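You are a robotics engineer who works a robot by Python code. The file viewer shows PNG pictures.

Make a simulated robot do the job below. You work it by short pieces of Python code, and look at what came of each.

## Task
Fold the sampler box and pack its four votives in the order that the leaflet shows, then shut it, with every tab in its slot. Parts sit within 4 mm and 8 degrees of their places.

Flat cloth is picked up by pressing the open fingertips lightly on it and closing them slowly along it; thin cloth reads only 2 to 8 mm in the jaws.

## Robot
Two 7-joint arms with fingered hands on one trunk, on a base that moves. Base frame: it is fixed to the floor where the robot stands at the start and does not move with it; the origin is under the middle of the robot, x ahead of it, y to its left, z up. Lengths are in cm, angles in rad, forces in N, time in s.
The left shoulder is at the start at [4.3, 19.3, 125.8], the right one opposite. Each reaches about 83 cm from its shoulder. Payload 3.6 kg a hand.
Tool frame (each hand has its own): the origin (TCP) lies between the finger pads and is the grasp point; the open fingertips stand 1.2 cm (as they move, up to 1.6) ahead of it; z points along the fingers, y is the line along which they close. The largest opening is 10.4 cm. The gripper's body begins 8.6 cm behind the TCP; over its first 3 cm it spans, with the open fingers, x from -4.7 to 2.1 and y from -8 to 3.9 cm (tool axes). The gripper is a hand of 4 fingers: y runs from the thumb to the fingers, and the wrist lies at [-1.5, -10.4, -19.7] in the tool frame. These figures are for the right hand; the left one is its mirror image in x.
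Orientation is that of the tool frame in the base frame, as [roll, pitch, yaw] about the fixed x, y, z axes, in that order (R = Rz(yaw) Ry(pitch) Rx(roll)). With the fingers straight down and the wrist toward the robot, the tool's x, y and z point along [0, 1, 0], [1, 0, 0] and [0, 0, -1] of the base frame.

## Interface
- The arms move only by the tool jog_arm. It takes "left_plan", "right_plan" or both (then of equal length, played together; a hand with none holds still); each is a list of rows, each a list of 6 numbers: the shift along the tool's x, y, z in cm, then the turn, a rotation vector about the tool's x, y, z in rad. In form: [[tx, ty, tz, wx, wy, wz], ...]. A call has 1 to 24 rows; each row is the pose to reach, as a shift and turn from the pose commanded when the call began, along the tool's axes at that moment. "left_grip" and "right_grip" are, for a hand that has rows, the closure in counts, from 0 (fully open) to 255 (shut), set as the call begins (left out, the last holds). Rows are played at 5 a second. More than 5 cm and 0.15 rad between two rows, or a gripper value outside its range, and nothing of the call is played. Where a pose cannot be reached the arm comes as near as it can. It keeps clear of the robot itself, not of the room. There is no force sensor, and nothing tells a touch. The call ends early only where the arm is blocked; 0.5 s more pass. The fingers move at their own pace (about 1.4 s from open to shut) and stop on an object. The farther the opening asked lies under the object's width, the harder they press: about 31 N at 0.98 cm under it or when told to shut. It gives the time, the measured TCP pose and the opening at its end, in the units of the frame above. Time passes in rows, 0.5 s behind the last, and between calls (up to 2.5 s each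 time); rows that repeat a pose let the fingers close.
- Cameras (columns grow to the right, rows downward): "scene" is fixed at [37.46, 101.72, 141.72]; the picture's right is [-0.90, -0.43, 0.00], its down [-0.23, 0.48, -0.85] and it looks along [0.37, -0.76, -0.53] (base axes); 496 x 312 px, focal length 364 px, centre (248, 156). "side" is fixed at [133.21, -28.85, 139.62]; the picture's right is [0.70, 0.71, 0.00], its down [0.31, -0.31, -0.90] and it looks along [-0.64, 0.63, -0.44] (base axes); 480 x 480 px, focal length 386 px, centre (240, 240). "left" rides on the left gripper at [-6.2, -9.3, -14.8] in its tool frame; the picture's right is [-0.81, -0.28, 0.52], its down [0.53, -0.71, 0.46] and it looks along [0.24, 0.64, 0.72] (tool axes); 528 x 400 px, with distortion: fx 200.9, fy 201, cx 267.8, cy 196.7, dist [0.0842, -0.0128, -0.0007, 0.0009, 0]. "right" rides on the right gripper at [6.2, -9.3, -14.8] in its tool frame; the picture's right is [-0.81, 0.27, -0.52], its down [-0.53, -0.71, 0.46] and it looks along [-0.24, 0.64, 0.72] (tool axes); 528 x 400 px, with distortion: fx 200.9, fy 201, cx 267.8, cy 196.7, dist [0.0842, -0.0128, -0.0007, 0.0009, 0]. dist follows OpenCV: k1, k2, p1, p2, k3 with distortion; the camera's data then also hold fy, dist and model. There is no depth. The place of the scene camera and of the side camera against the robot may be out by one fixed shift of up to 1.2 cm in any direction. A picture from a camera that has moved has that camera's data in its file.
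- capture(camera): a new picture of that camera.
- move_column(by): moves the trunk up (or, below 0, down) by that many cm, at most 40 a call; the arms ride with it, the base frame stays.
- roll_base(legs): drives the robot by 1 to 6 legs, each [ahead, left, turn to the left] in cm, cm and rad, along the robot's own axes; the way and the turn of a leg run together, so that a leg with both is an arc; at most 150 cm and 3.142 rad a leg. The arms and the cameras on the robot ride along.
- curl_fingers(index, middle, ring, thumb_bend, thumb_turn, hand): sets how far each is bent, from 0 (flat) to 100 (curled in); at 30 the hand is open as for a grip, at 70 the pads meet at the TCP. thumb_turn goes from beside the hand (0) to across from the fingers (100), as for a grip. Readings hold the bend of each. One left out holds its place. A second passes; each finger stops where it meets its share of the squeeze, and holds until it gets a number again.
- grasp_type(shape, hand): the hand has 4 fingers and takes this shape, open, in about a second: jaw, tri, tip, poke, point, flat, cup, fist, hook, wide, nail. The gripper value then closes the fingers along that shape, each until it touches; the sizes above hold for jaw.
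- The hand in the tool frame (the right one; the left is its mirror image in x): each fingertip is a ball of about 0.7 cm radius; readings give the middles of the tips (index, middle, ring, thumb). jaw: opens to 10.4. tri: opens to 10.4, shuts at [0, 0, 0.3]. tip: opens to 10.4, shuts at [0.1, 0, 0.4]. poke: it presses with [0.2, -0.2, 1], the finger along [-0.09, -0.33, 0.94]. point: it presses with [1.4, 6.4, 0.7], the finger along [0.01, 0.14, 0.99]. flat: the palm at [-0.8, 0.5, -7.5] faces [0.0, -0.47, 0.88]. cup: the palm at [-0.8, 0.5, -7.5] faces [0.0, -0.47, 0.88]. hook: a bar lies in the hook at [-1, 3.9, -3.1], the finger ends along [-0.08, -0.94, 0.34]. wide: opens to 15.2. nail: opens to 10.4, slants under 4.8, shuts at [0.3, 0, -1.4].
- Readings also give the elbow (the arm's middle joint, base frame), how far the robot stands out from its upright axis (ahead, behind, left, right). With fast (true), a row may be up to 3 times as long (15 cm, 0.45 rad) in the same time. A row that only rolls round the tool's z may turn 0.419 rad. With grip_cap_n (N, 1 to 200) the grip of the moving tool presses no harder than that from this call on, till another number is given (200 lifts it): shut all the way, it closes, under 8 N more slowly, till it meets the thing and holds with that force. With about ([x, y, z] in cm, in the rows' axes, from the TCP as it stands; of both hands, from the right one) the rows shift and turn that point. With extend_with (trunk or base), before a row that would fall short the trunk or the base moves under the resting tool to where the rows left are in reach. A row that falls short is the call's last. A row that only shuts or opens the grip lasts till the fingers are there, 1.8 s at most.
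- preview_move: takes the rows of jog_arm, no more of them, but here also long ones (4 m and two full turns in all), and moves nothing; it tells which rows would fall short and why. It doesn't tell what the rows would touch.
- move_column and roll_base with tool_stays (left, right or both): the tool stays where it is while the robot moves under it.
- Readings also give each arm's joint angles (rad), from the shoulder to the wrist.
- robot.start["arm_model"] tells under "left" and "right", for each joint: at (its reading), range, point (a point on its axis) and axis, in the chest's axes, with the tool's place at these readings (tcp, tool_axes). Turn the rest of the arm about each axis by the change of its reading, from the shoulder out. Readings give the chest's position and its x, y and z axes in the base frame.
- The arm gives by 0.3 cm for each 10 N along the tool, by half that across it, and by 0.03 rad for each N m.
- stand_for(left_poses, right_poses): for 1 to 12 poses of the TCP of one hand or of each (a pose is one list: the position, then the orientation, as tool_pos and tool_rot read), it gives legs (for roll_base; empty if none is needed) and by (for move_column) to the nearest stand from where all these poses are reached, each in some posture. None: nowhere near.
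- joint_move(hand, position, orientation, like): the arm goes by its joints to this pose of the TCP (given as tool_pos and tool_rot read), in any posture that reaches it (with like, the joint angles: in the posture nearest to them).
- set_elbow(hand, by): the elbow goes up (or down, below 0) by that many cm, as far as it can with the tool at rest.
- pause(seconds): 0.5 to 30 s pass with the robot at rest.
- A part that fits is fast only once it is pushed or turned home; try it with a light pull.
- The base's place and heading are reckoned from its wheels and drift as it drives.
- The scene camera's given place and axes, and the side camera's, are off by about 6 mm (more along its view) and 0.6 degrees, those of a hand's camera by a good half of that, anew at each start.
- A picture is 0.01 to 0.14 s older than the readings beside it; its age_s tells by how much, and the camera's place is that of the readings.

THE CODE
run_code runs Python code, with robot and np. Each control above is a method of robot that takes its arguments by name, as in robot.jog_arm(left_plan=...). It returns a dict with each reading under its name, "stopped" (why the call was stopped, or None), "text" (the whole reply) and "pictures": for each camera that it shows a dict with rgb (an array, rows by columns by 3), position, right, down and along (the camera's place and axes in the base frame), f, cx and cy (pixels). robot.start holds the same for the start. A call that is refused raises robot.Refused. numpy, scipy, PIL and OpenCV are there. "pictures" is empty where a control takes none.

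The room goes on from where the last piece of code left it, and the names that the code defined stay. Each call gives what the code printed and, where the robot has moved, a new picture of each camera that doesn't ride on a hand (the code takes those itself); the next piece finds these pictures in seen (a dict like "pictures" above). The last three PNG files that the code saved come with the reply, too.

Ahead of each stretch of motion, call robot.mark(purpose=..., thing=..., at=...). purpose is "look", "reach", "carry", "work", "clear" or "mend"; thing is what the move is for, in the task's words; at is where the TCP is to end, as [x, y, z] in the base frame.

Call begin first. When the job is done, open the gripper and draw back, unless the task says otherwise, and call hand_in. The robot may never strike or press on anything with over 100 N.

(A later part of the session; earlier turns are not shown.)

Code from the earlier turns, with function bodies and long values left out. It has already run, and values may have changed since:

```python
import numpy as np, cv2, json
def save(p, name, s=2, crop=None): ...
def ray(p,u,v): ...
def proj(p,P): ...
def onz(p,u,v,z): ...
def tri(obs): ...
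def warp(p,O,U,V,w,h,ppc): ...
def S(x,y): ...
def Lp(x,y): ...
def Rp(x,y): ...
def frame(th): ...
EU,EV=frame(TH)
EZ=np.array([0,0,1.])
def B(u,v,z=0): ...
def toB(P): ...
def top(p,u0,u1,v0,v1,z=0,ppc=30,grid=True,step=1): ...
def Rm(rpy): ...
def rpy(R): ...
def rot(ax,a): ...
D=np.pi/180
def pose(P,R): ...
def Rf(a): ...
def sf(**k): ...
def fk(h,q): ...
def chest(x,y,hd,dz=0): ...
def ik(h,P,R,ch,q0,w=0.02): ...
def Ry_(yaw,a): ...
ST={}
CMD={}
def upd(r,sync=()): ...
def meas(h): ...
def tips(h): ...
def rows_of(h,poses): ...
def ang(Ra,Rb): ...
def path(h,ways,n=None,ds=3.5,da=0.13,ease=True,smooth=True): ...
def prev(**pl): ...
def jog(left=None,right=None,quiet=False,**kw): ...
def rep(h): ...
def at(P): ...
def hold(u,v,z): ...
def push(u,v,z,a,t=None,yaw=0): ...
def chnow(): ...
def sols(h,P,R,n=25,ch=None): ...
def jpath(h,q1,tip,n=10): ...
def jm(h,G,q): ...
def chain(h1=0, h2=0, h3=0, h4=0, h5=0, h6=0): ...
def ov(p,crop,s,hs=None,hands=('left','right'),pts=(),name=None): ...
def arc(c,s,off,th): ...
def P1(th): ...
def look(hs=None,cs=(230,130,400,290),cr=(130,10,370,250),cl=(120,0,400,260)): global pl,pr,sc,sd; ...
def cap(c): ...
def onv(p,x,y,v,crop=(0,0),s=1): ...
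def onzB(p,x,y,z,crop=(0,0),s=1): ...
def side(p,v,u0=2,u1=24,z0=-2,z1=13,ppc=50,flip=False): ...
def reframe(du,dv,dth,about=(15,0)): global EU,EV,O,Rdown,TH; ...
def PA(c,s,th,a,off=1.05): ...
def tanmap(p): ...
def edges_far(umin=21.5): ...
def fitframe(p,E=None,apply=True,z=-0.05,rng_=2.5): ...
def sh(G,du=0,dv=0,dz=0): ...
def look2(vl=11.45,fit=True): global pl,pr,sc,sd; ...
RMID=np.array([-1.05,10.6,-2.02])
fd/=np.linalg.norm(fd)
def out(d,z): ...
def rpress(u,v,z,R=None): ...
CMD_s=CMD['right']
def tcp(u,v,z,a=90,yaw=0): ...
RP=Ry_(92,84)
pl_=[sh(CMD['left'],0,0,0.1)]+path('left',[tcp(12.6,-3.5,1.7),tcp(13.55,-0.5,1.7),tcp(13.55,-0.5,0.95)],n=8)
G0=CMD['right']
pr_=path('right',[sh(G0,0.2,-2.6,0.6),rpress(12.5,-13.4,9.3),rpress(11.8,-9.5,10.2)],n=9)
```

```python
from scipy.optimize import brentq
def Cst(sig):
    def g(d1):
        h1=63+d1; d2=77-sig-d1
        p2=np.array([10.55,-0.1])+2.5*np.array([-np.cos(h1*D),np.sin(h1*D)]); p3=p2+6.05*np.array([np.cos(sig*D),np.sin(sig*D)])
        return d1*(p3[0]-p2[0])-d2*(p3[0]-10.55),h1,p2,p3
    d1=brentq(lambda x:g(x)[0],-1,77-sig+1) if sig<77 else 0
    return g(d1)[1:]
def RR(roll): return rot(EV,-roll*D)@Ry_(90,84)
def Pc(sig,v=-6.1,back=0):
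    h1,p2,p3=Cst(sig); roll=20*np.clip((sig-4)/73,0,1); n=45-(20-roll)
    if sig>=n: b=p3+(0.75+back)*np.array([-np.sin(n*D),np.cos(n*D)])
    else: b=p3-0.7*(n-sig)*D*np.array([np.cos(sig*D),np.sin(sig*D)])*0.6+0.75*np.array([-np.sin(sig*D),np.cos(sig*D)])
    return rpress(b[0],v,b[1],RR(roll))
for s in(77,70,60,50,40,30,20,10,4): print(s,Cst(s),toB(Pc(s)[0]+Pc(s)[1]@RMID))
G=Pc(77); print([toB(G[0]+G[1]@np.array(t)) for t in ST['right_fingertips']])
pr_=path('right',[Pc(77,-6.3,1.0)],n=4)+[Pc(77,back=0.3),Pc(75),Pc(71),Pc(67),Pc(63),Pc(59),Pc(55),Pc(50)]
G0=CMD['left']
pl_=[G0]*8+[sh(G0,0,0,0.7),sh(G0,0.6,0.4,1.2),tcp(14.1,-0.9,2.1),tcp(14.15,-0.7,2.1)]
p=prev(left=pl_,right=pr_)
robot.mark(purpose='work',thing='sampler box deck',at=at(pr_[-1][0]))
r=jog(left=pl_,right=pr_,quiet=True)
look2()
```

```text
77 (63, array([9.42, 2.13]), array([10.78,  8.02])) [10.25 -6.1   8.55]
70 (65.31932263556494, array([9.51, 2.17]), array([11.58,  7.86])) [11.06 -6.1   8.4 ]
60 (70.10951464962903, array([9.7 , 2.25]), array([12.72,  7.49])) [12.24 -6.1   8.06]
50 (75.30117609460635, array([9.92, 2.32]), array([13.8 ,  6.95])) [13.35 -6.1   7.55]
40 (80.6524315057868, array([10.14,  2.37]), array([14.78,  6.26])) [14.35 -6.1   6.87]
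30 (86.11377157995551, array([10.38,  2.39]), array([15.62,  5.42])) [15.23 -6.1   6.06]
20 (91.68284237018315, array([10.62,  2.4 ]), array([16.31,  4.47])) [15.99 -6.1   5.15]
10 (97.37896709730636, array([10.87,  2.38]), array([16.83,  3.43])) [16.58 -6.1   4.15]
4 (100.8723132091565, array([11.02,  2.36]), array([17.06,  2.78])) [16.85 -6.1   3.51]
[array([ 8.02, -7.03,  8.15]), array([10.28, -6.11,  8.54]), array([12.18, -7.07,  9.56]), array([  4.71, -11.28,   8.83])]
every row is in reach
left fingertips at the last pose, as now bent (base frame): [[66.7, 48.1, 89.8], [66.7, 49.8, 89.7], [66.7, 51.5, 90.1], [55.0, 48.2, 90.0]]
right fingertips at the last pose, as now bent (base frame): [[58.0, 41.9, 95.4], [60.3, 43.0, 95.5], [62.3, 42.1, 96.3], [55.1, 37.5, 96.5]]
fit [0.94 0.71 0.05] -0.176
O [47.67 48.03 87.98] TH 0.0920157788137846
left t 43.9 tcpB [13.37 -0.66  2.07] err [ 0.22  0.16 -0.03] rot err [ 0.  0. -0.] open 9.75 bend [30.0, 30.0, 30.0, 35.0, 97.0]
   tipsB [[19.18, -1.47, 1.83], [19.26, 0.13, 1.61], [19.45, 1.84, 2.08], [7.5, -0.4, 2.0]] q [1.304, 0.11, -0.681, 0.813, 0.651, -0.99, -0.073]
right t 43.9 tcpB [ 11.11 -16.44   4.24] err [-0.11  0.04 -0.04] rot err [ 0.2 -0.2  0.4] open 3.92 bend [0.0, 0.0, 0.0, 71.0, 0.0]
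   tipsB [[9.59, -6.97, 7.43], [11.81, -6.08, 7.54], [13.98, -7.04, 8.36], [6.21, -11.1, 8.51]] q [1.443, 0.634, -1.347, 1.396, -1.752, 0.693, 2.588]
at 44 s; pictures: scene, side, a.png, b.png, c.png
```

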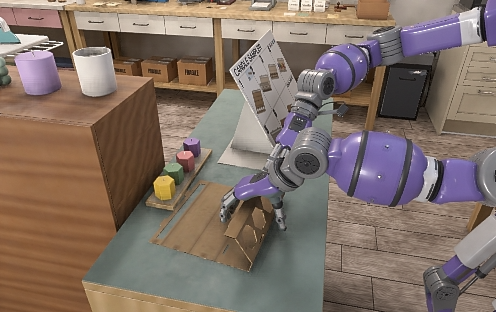

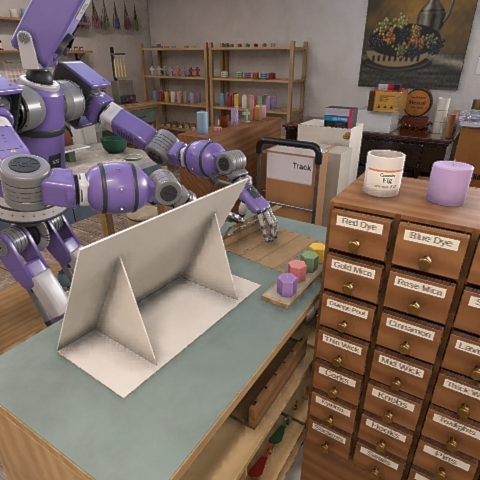

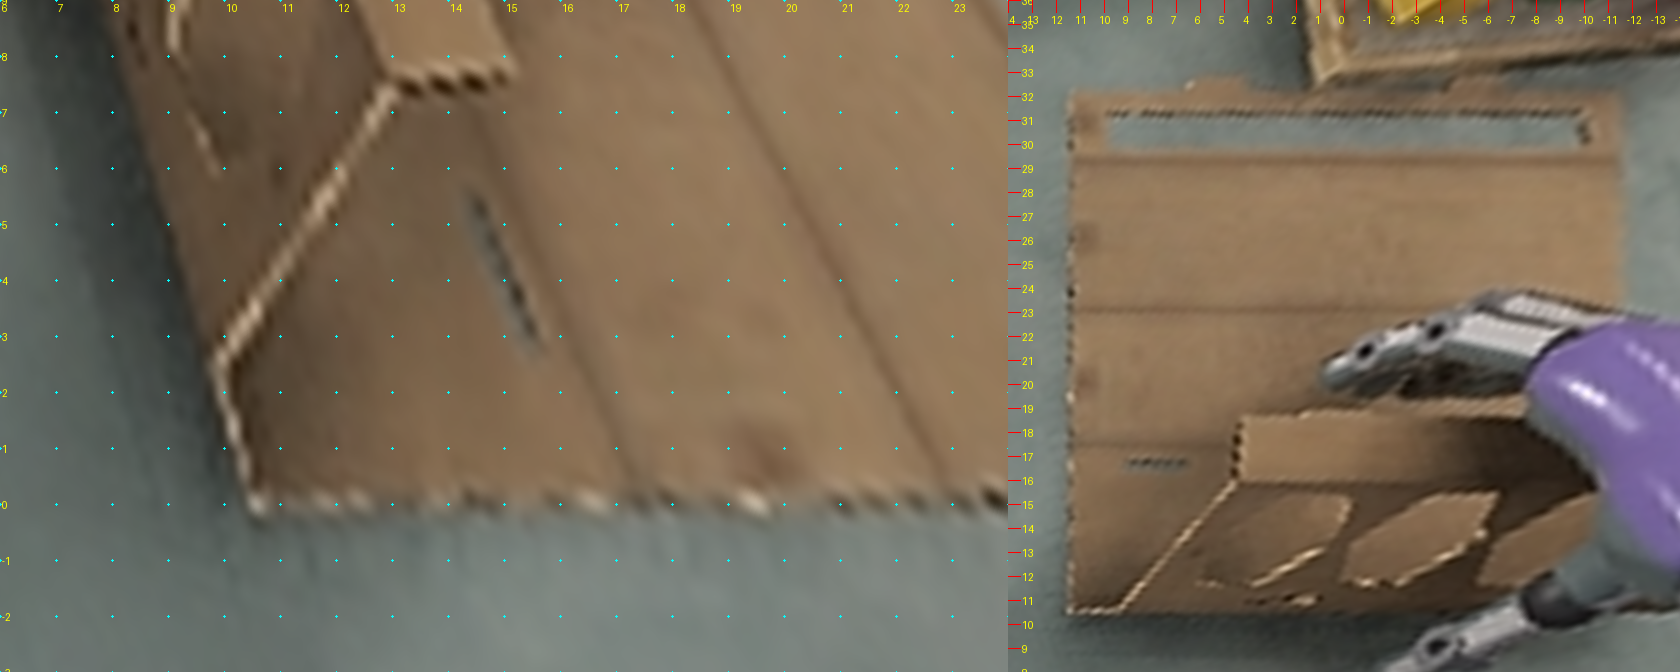

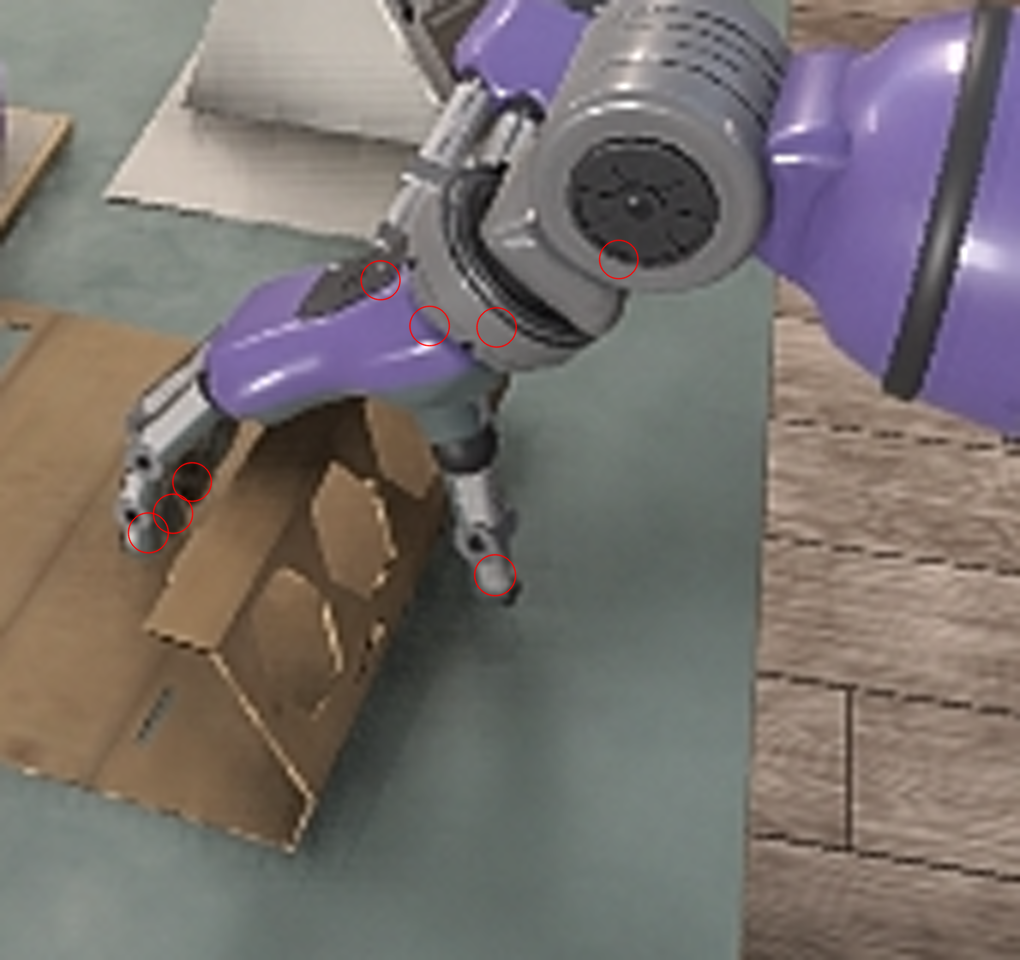

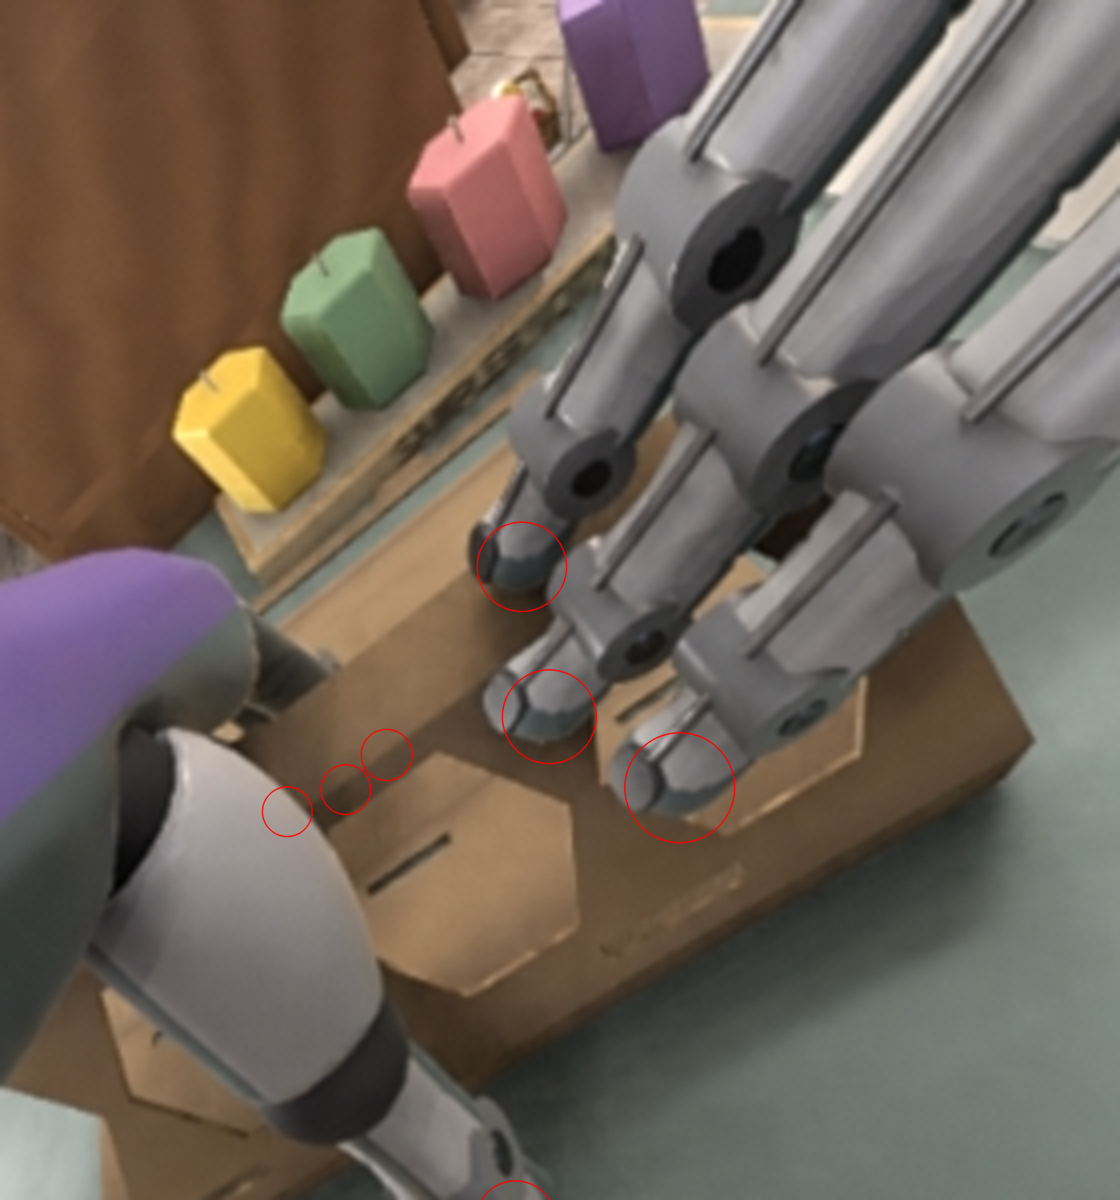

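```python
def Pf(sig,v=-6.0):
    h1,p2,p3=Cst(sig); f=(58-sig)/54; roll=12.6*(1-f); s=5.37-0.45*f
    p2=p2+np.array([0.15*(1-f),0.1*(1-f)])
    b=p2+s*np.array([np.cos(sig*D),np.sin(sig*D)])+(1.0-0.15*f)*np.array([-np.sin(sig*D),np.cos(sig*D)])
    return rpress(b[0]-0.35*min(1,3*f),v,b[1],RR(roll))
print(toB(Pf(58)[0]+Pf(58)[1]@RMID))
pr_=[Pf(s) for s in(55,50,44,38,32,26,20,14,9,5)]
print([toB(g[0]+g[1]@RMID) for g in pr_])
pl_=[tcp(13.6,-0.7,2.1),tcp(13.9,-0.5,2.1),tcp(14.0,-0.4,2.1)]
p=prev(right=pr_)
robot.mark(purpose='work',thing='sampler box deck',at=at(pr_[-1][0]))
r=jog(left=pl_,right=pr_,quiet=True)
look2()
```

```text
[11.89 -6.    7.45]
[array([12.14, -6.  ,  7.33]), array([12.55, -6.  ,  7.09]), array([13.  , -6.  ,  6.76]), array([13.45, -6.  ,  6.38]), array([13.94, -6.  ,  5.96]), array([14.38, -6.  ,  5.5 ]), array([14.76, -6.  ,  5.  ]), array([15.09, -6.  ,  4.47]), array([15.33, -6.  ,  4.01]), array([15.48, -6.  ,  3.64])]
every row is in reach
right fingertips at the last pose, as now bent (base frame): [[61.5, 42.3, 92.0], [63.7, 43.5, 91.5], [66.0, 42.8, 92.0], [59.1, 37.8, 93.7]]
fit [-0.04  0.33  0.  ] -0.175
O [47.61 48.33 87.98] TH 0.0929814972887419
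left t 49.1 tcpB [14.16 -0.74  1.99] err [ 0.13 -0.02 -0.11] rot err [ 0.1 -0.  -0.2] open 9.75 bend [30.0, 30.0, 30.0, 35.0, 97.0]
   tipsB [[20.0, -1.28, 1.75], [20.01, 0.32, 1.54], [20.12, 2.04, 2.01], [8.28, -0.75, 1.92]] q [1.333, 0.077, -0.679, 0.733, 0.627, -0.958, -0.047]
right t 49.1 tcpB [ 14.29 -16.58   0.58] err [-0.18  0.07  0.06] rot err [ 0.2 -0.2  0.1] open 3.92 bend [0.0, 0.0, 0.0, 71.0, 0.0]
   tipsB [[13.08, -7.19, 4.1], [15.48, -6.02, 4.03], [17.57, -7.06, 4.07], [10.19, -11.45, 5.84]] q [1.429, 0.384, -1.203, 0.778, -1.335, 0.934, 2.044]
at 50 s; pictures: scene, side, a.png, b.png, c.png
```

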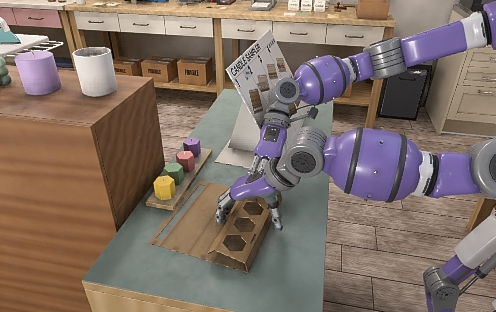

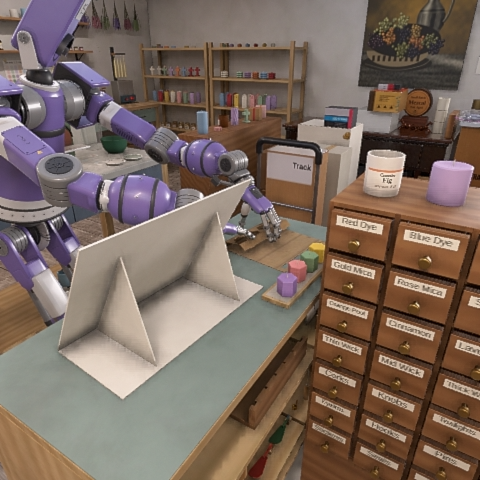

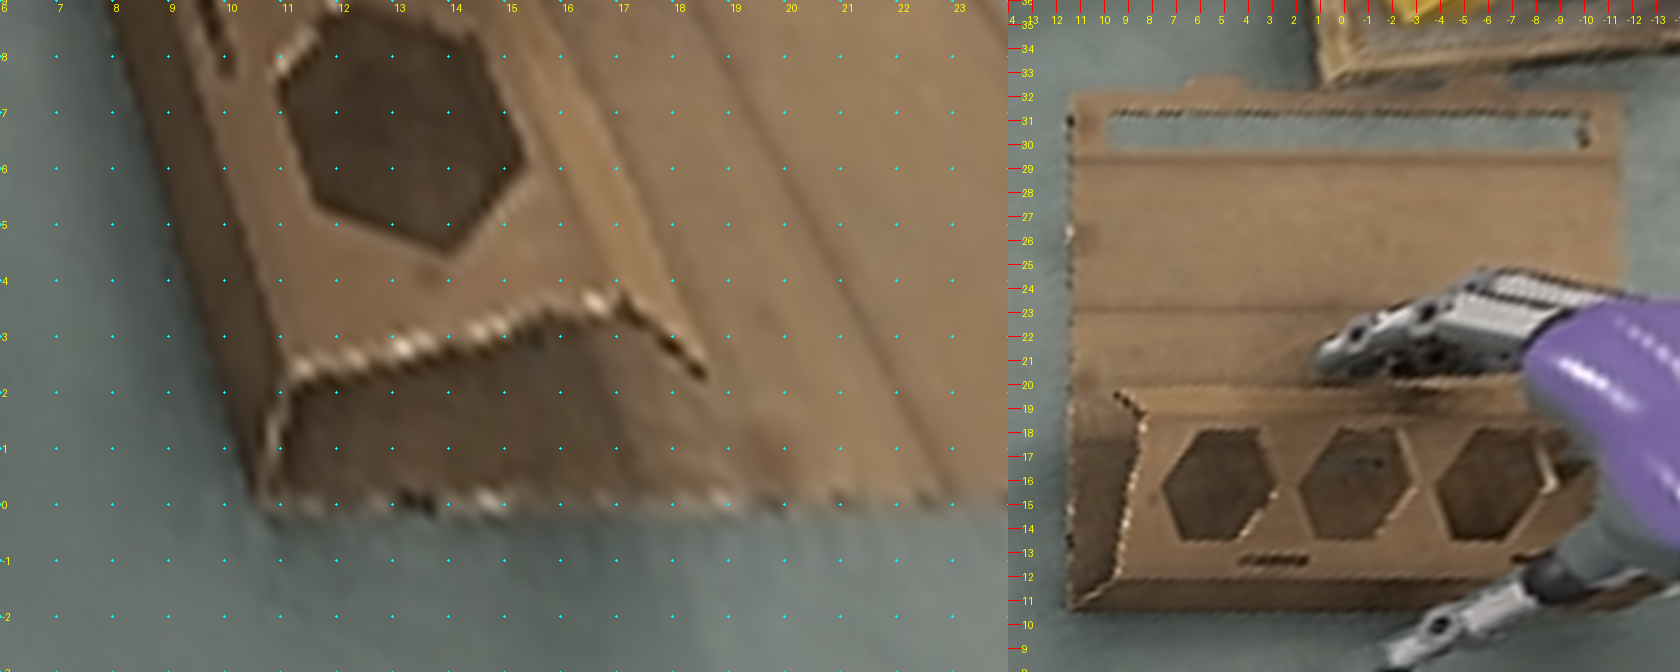

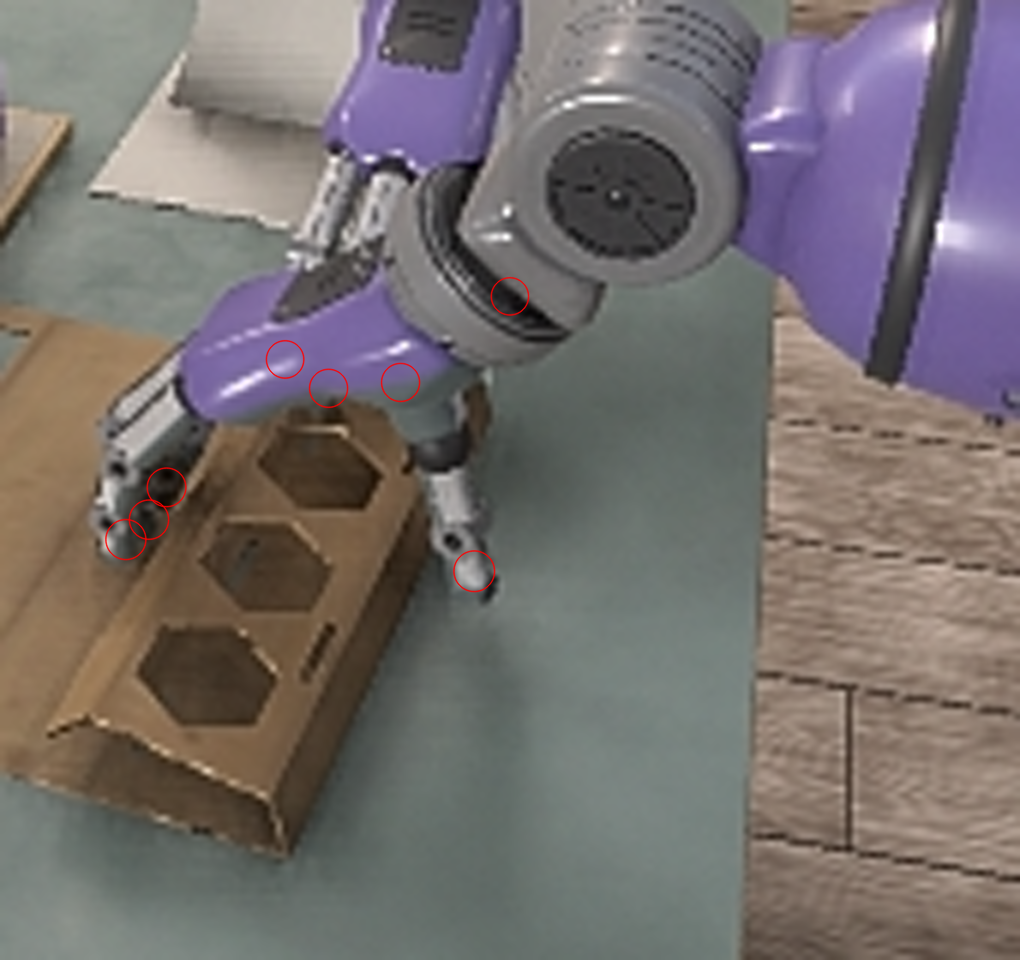

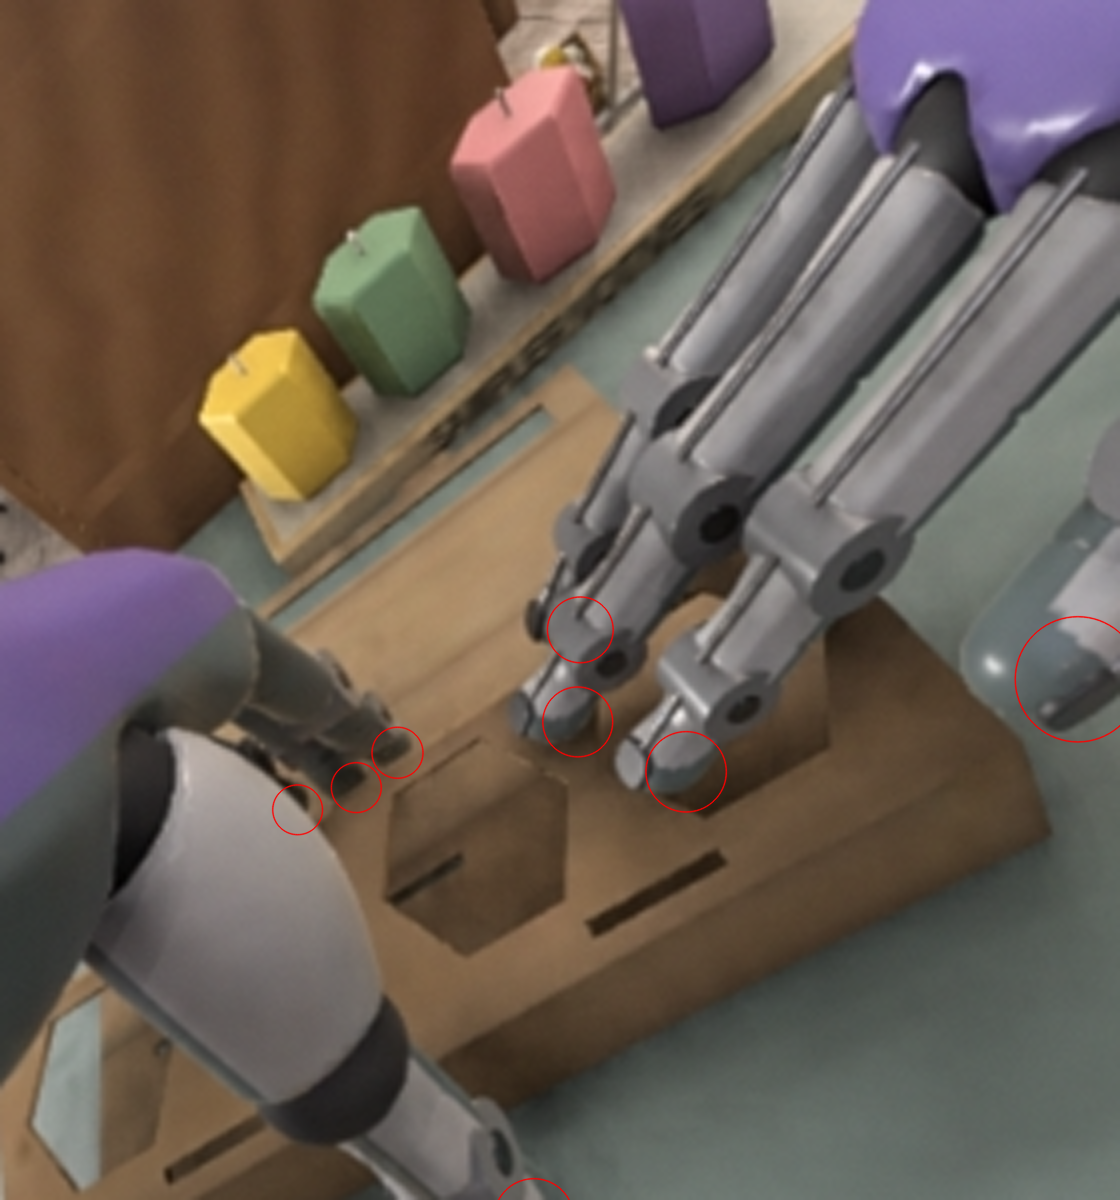

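```python
def gc(o): return int(round(255*(1-o/10.4)))
R80=Ry_(80,84)
pr_=[rpress(15.5,-6.0,3.4,Ry_(86,84)),rpress(15.5,-6.0,3.15,Ry_(82,84)),rpress(15.5,-6.0,3.0,R80)]
pl_=[tcp(14.3,-0.6,2.05),tcp(14.55,-0.6,2.0),tcp(14.6,-0.6,2.0)]
robot.mark(purpose='work',thing='sampler box leg tabs',at=at(B(13.9,-0.6,1.7)))
r=jog(left=pl_,right=pr_)
r=jog(left=[tcp(14.55,-0.6,1.95)],left_grip=gc(7.8))
look2()
```

```text
left t 50.8 tcpB [14.62 -0.65  2.04] err [ 0.02 -0.05  0.04] rot err [-0.   0.   0.2] open 9.75 bend [30.0, 30.0, 30.0, 35.0, 97.0]
   tipsB [[20.46, -1.16, 1.8], [20.46, 0.44, 1.58], [20.56, 2.17, 2.05], [8.74, -0.7, 1.97]] q [1.358, 0.058, -0.675, 0.672, 0.63, -0.935, -0.059]
right t 50.8 tcpB [ 12.75 -15.92  -0.28] err [ 0.08  0.08 -0.16] rot err [-0.  -0.4  0.3] open 3.92 bend [0.0, 0.0, 0.0, 71.0, 0.0]
   tipsB [[13.15, -6.45, 3.22], [15.38, -5.69, 2.97], [17.52, -7.23, 3.19], [9.58, -10.16, 4.97]] q [1.401, 0.485, -1.304, 1.051, -1.503, 0.733, 2.449]
left t 51.9 tcpB [14.81 -0.8   1.87] err [ 0.26 -0.2  -0.08] rot err [0.1 0.1 0.2] open 7.79 bend [40.0, 40.0, 40.0, 41.0, 99.0]
   tipsB [[19.39, -1.38, 1.52], [19.41, 0.31, 1.44], [19.45, 1.84, 1.84], [10.08, -0.85, 1.63]] q [1.358, 0.054, -0.677, 0.668, 0.628, -0.932, -0.059]
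fit [-0.12 -0.56 -0.06] -0.171
O [47.45 49.21 87.98] TH 0.03486571548378978
left t 51.9 tcpB [14.96 -0.82  1.87] err [ 0.27 -0.19 -0.08] rot err [0.1 0.2 0.2] open 7.79 bend [40.0, 40.0, 40.0, 41.0, 99.0]
   tipsB [[19.57, -1.13, 1.52], [19.48, 0.56, 1.44], [19.44, 2.09, 1.84], [10.24, -1.14, 1.63]] q [1.358, 0.054, -0.677, 0.668, 0.628, -0.932, -0.059]
right t 51.9 tcpB [ 13.72 -16.09  -0.09] err [0.01 0.02 0.03] rot err [ 0.  -0.3  0.3] open 3.92 bend [0.0, 0.0, 0.0, 71.0, 0.0]
   tipsB [[13.57, -6.61, 3.41], [15.85, -5.94, 3.06], [17.98, -7.14, 3.37], [10.23, -10.52, 5.17]] q [1.401, 0.485, -1.302, 1.049, -1.501, 0.735, 2.445]
at 52 s; pictures: scene, side, a.png, b.png, c.png
```

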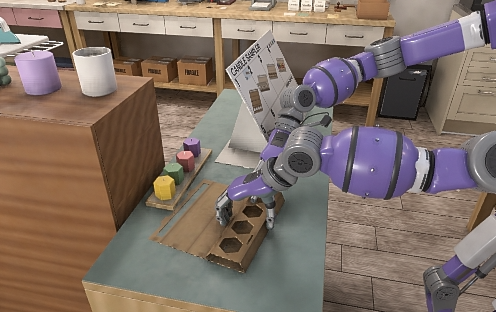

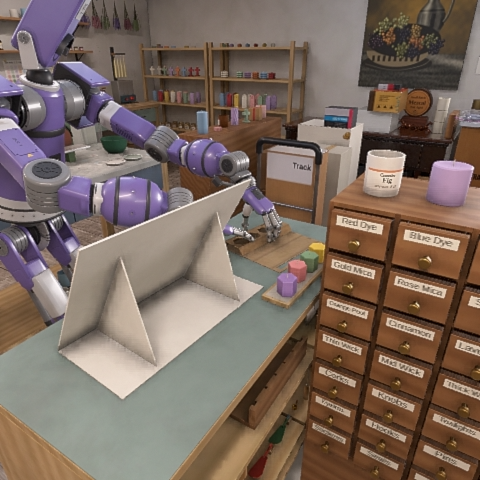

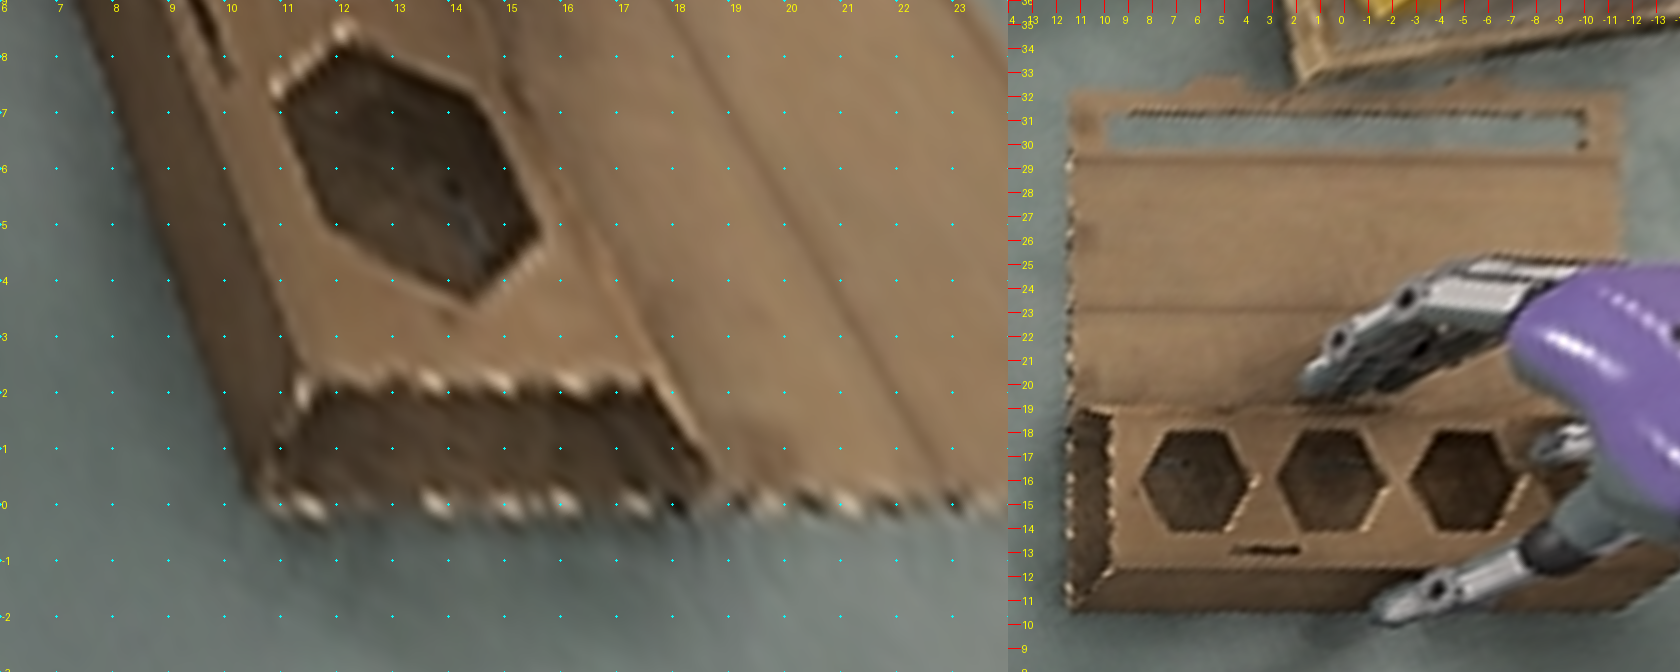

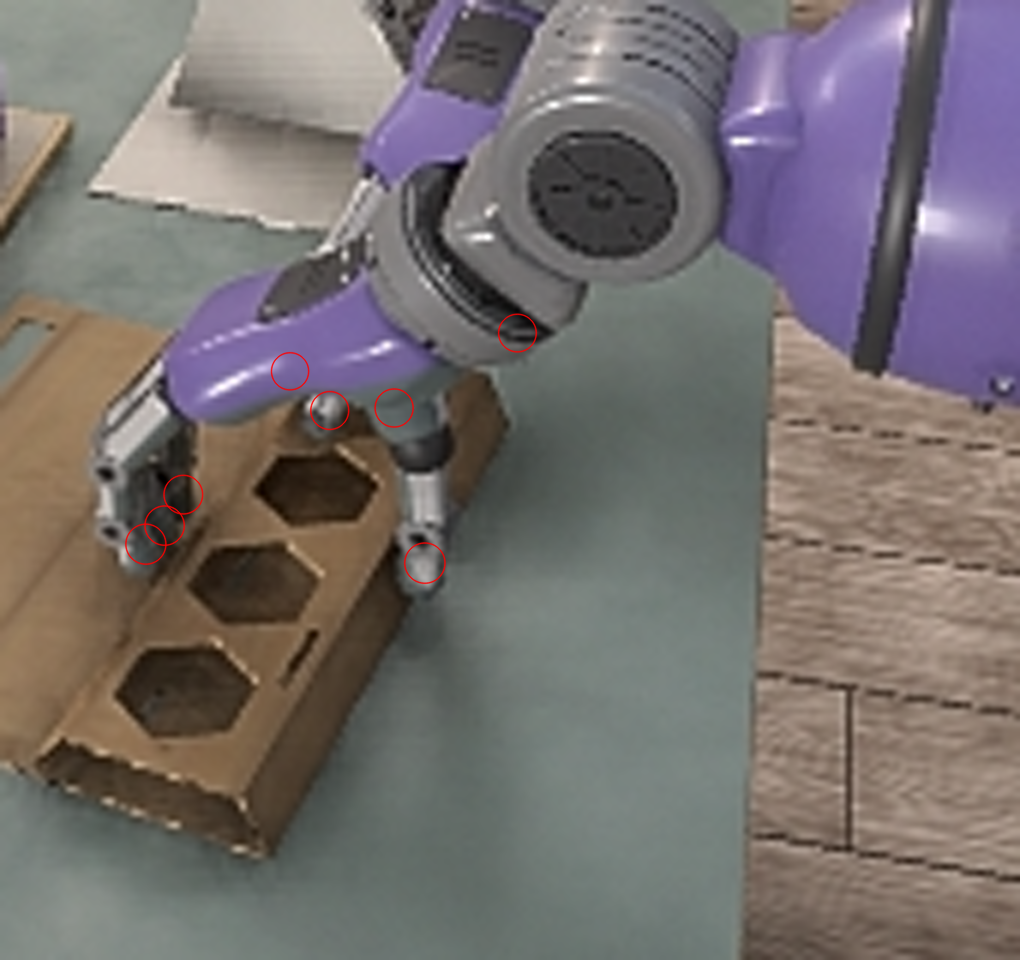

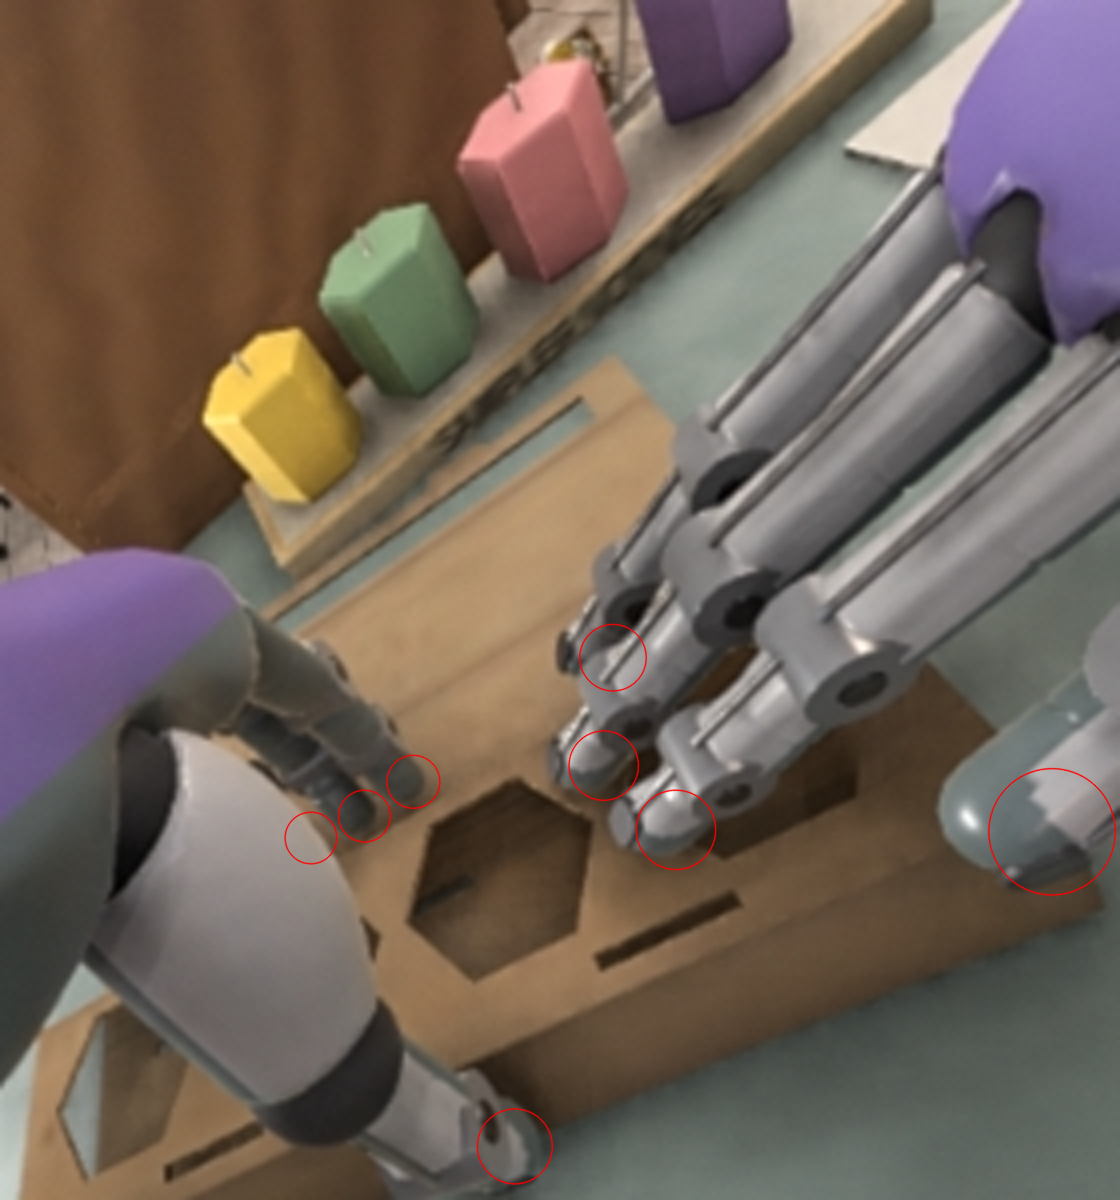

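```python
RC=CMD['right'][1]
robot.mark(purpose='work',thing='sampler box leg tabs',at=at(B(13.9,-0.7,1.65)))
r=jog(left=[tcp(14.35,-0.7,1.8)],right=[rpress(15.55,-6.0,3.3,RC)],left_grip=gc(7.3),quiet=True)
r=jog(left=[tcp(13.85,-0.7,1.65)],right=[rpress(15.15,-6.0,3.4,RC)],left_grip=gc(6.8),quiet=True)
look2()
```

```text
fit [ 0.16 -0.31 -0.04] -0.168
O [47.61 49.79 87.98] TH -0.0007734651804395393
left t 54.3 tcpB [13.67 -0.86  1.65] err [-0.05 -0.07 -0.  ] rot err [0.3 0.2 0.2] open 6.05 bend [46.0, 46.0, 45.0, 48.0, 99.0]
   tipsB [[17.43, -1.27, 1.24], [17.5, 0.44, 1.24], [17.53, 1.9, 1.66], [9.99, -0.98, 1.37]] q [1.321, 0.091, -0.67, 0.745, 0.665, -0.96, -0.12]
right t 54.3 tcpB [ 13.27 -16.15   0.36] err [-0.05  0.1   0.08] rot err [-0.1 -0.3  0.3] open 3.92 bend [0.0, 0.0, 0.0, 71.0, 0.0]
   tipsB [[12.79, -6.68, 3.85], [15.03, -5.9, 3.51], [17.21, -7.05, 3.8], [9.58, -10.71, 5.61]] q [1.408, 0.51, -1.319, 1.114, -1.532, 0.728, 2.508]
at 55 s; pictures: scene, side, a.png, b.png, c.png
```

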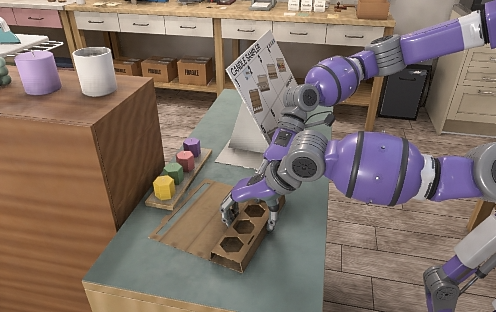

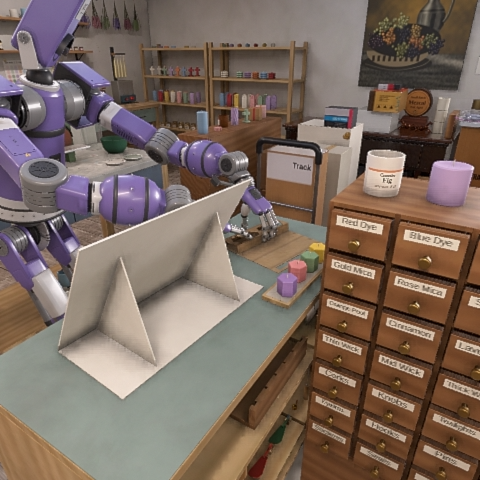

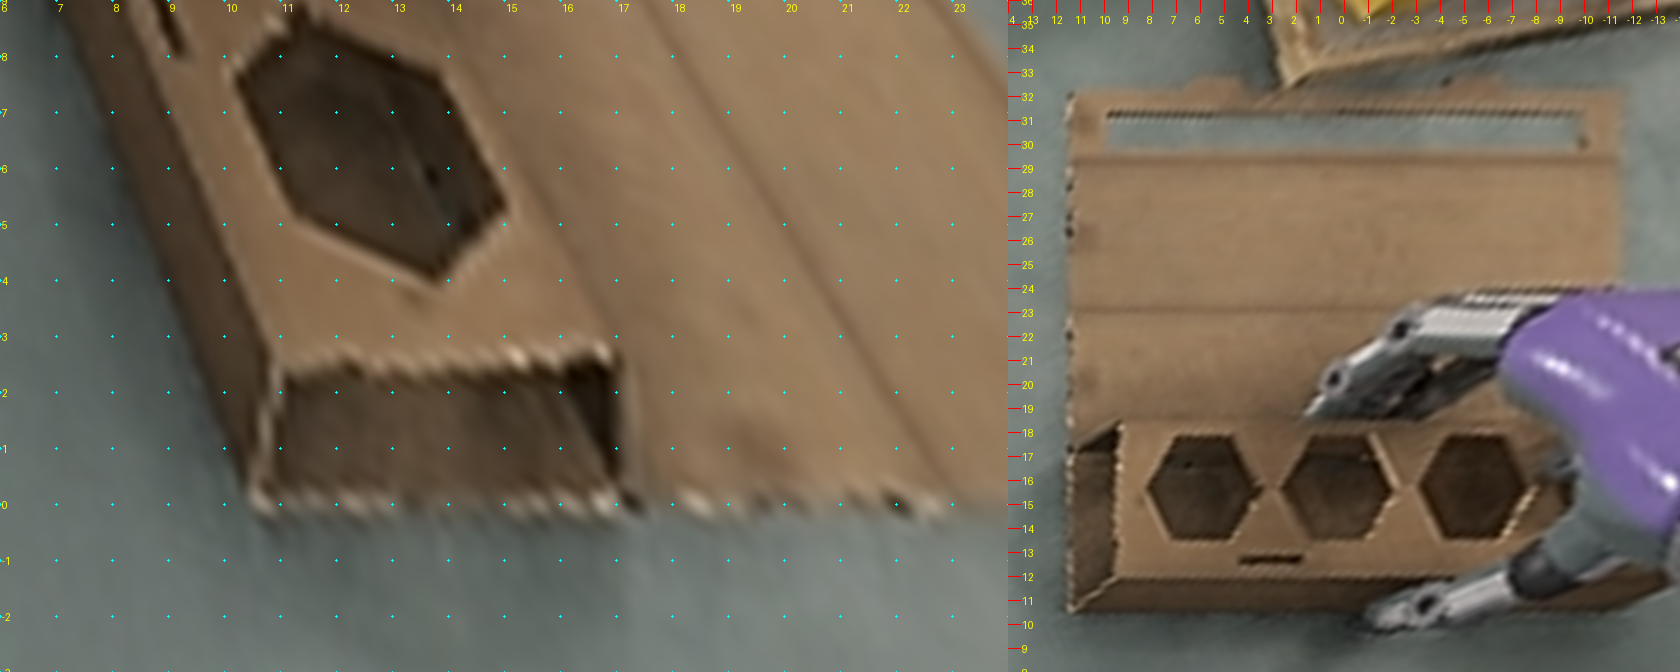

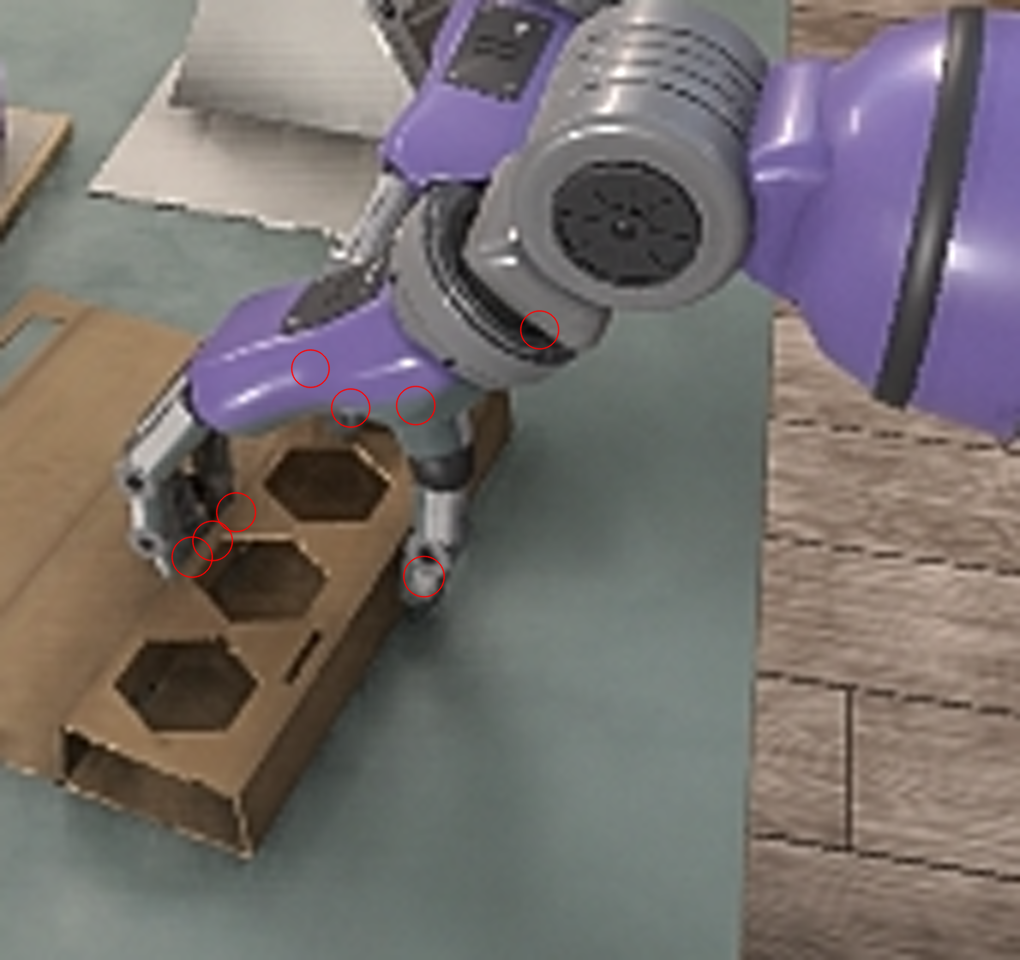

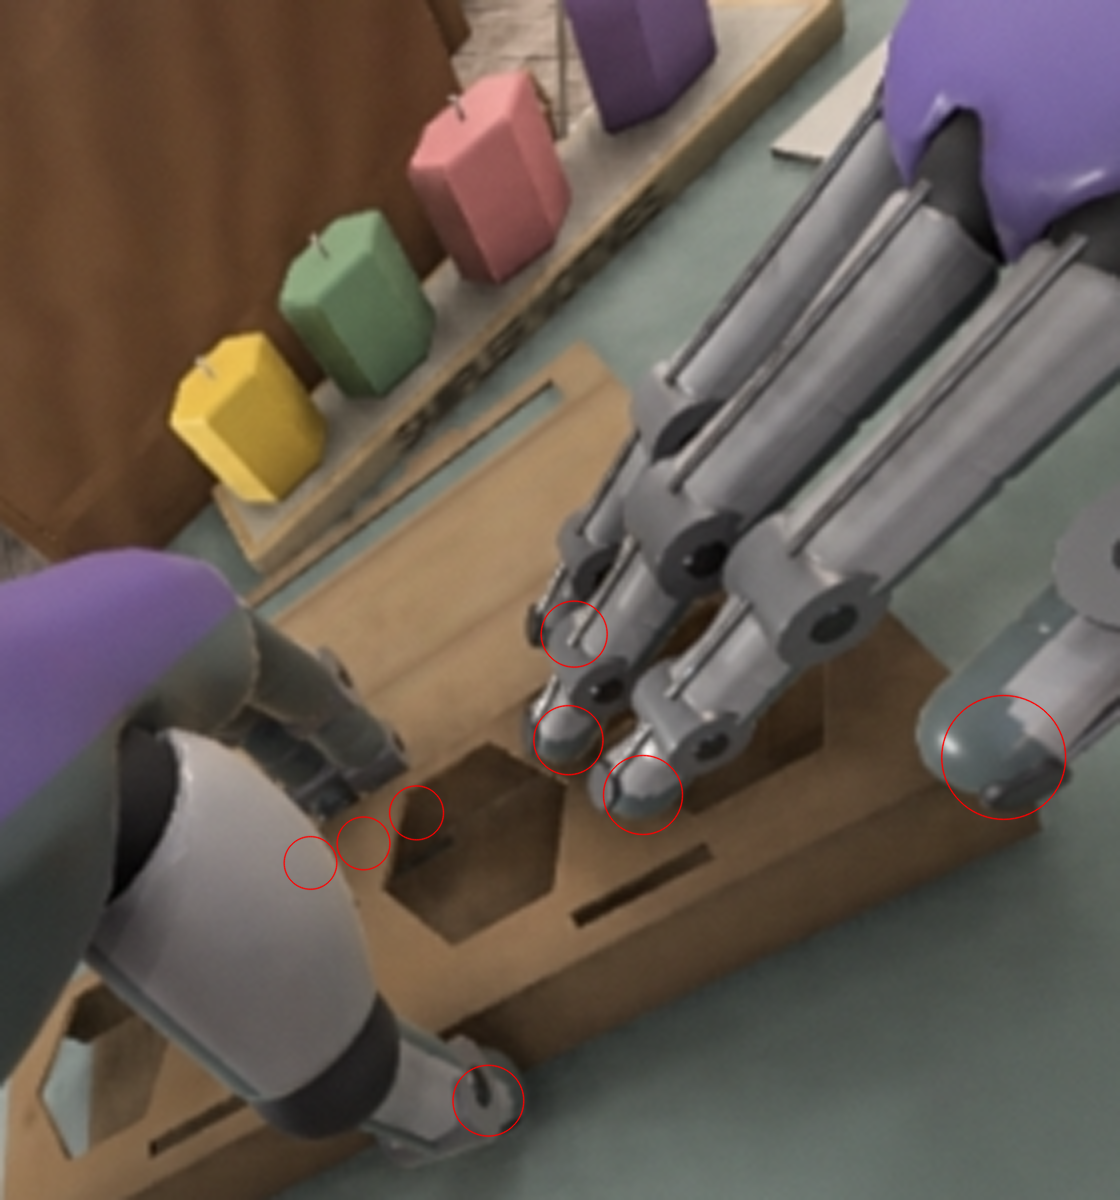

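```python
G0=CMD['left']; G1=CMD['right']
robot.mark(purpose='work',thing='sampler box leg tabs',at=at(G0[0]))
r=jog(left=[sh(G0,-0.1,0,-0.17)],right=[sh(G1,-0.1,0,-0.35)])
G0=CMD['left']; G1=CMD['right']
r=jog(left=[sh(G0,-0.12,0,-0.05)],right=[sh(G1,-0.1,0,-0.1)],left_grip=97,quiet=True)
look2()
```

```text
left t 55.6 tcpB [13.78 -0.72  1.51] err [0.16 0.07 0.03] rot err [0.2 0.  0.2] open 6.56 bend [44.0, 44.0, 45.0, 46.0, 99.0]
   tipsB [[17.84, -1.09, 1.11], [17.87, 0.64, 1.13], [17.62, 2.2, 1.52], [9.75, -0.88, 1.18]] q [1.321, 0.089, -0.668, 0.738, 0.667, -0.955, -0.127]
right t 55.6 tcpB [ 13.23 -16.21   0.14] err [0.01 0.04 0.21] rot err [ 0.1 -0.3  0.3] open 3.92 bend [0.0, 0.0, 0.0, 71.0, 0.0]
   tipsB [[12.74, -6.75, 3.66], [15.11, -5.89, 3.29], [17.17, -7.12, 3.62], [9.54, -10.79, 5.41]] q [1.4, 0.511, -1.318, 1.112, -1.529, 0.721, 2.498]
fit [-0.2   0.18  0.02] -0.175
O [47.41 49.53 87.98] TH 0.0168698880126138
left t 56.3 tcpB [13.86 -0.78  1.4 ] err [ 0.18 -0.01 -0.03] rot err [ 0.2 -0.1  0.2] open 6.4 bend [44.0, 44.0, 45.0, 46.0, 99.0]
   tipsB [[17.81, -1.33, 0.99], [17.98, 0.51, 1.03], [17.91, 2.2, 1.43], [9.94, -0.86, 1.1]] q [1.314, 0.096, -0.67, 0.754, 0.663, -0.958, -0.119]
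right t 56.3 tcpB [ 13.19 -16.16   0.02] err [0.16 0.07 0.19] rot err [ 0.3 -0.3  0.3] open 3.92 bend [0.0, 0.0, 0.0, 71.0, 0.0]
   tipsB [[12.87, -6.7, 3.57], [15.26, -5.89, 3.32], [17.28, -7.15, 3.53], [9.6, -10.69, 5.31]] q [1.395, 0.515, -1.318, 1.119, -1.531, 0.716, 2.499]
at 56 s; pictures: scene, side, a.png, b.png, c.png
```

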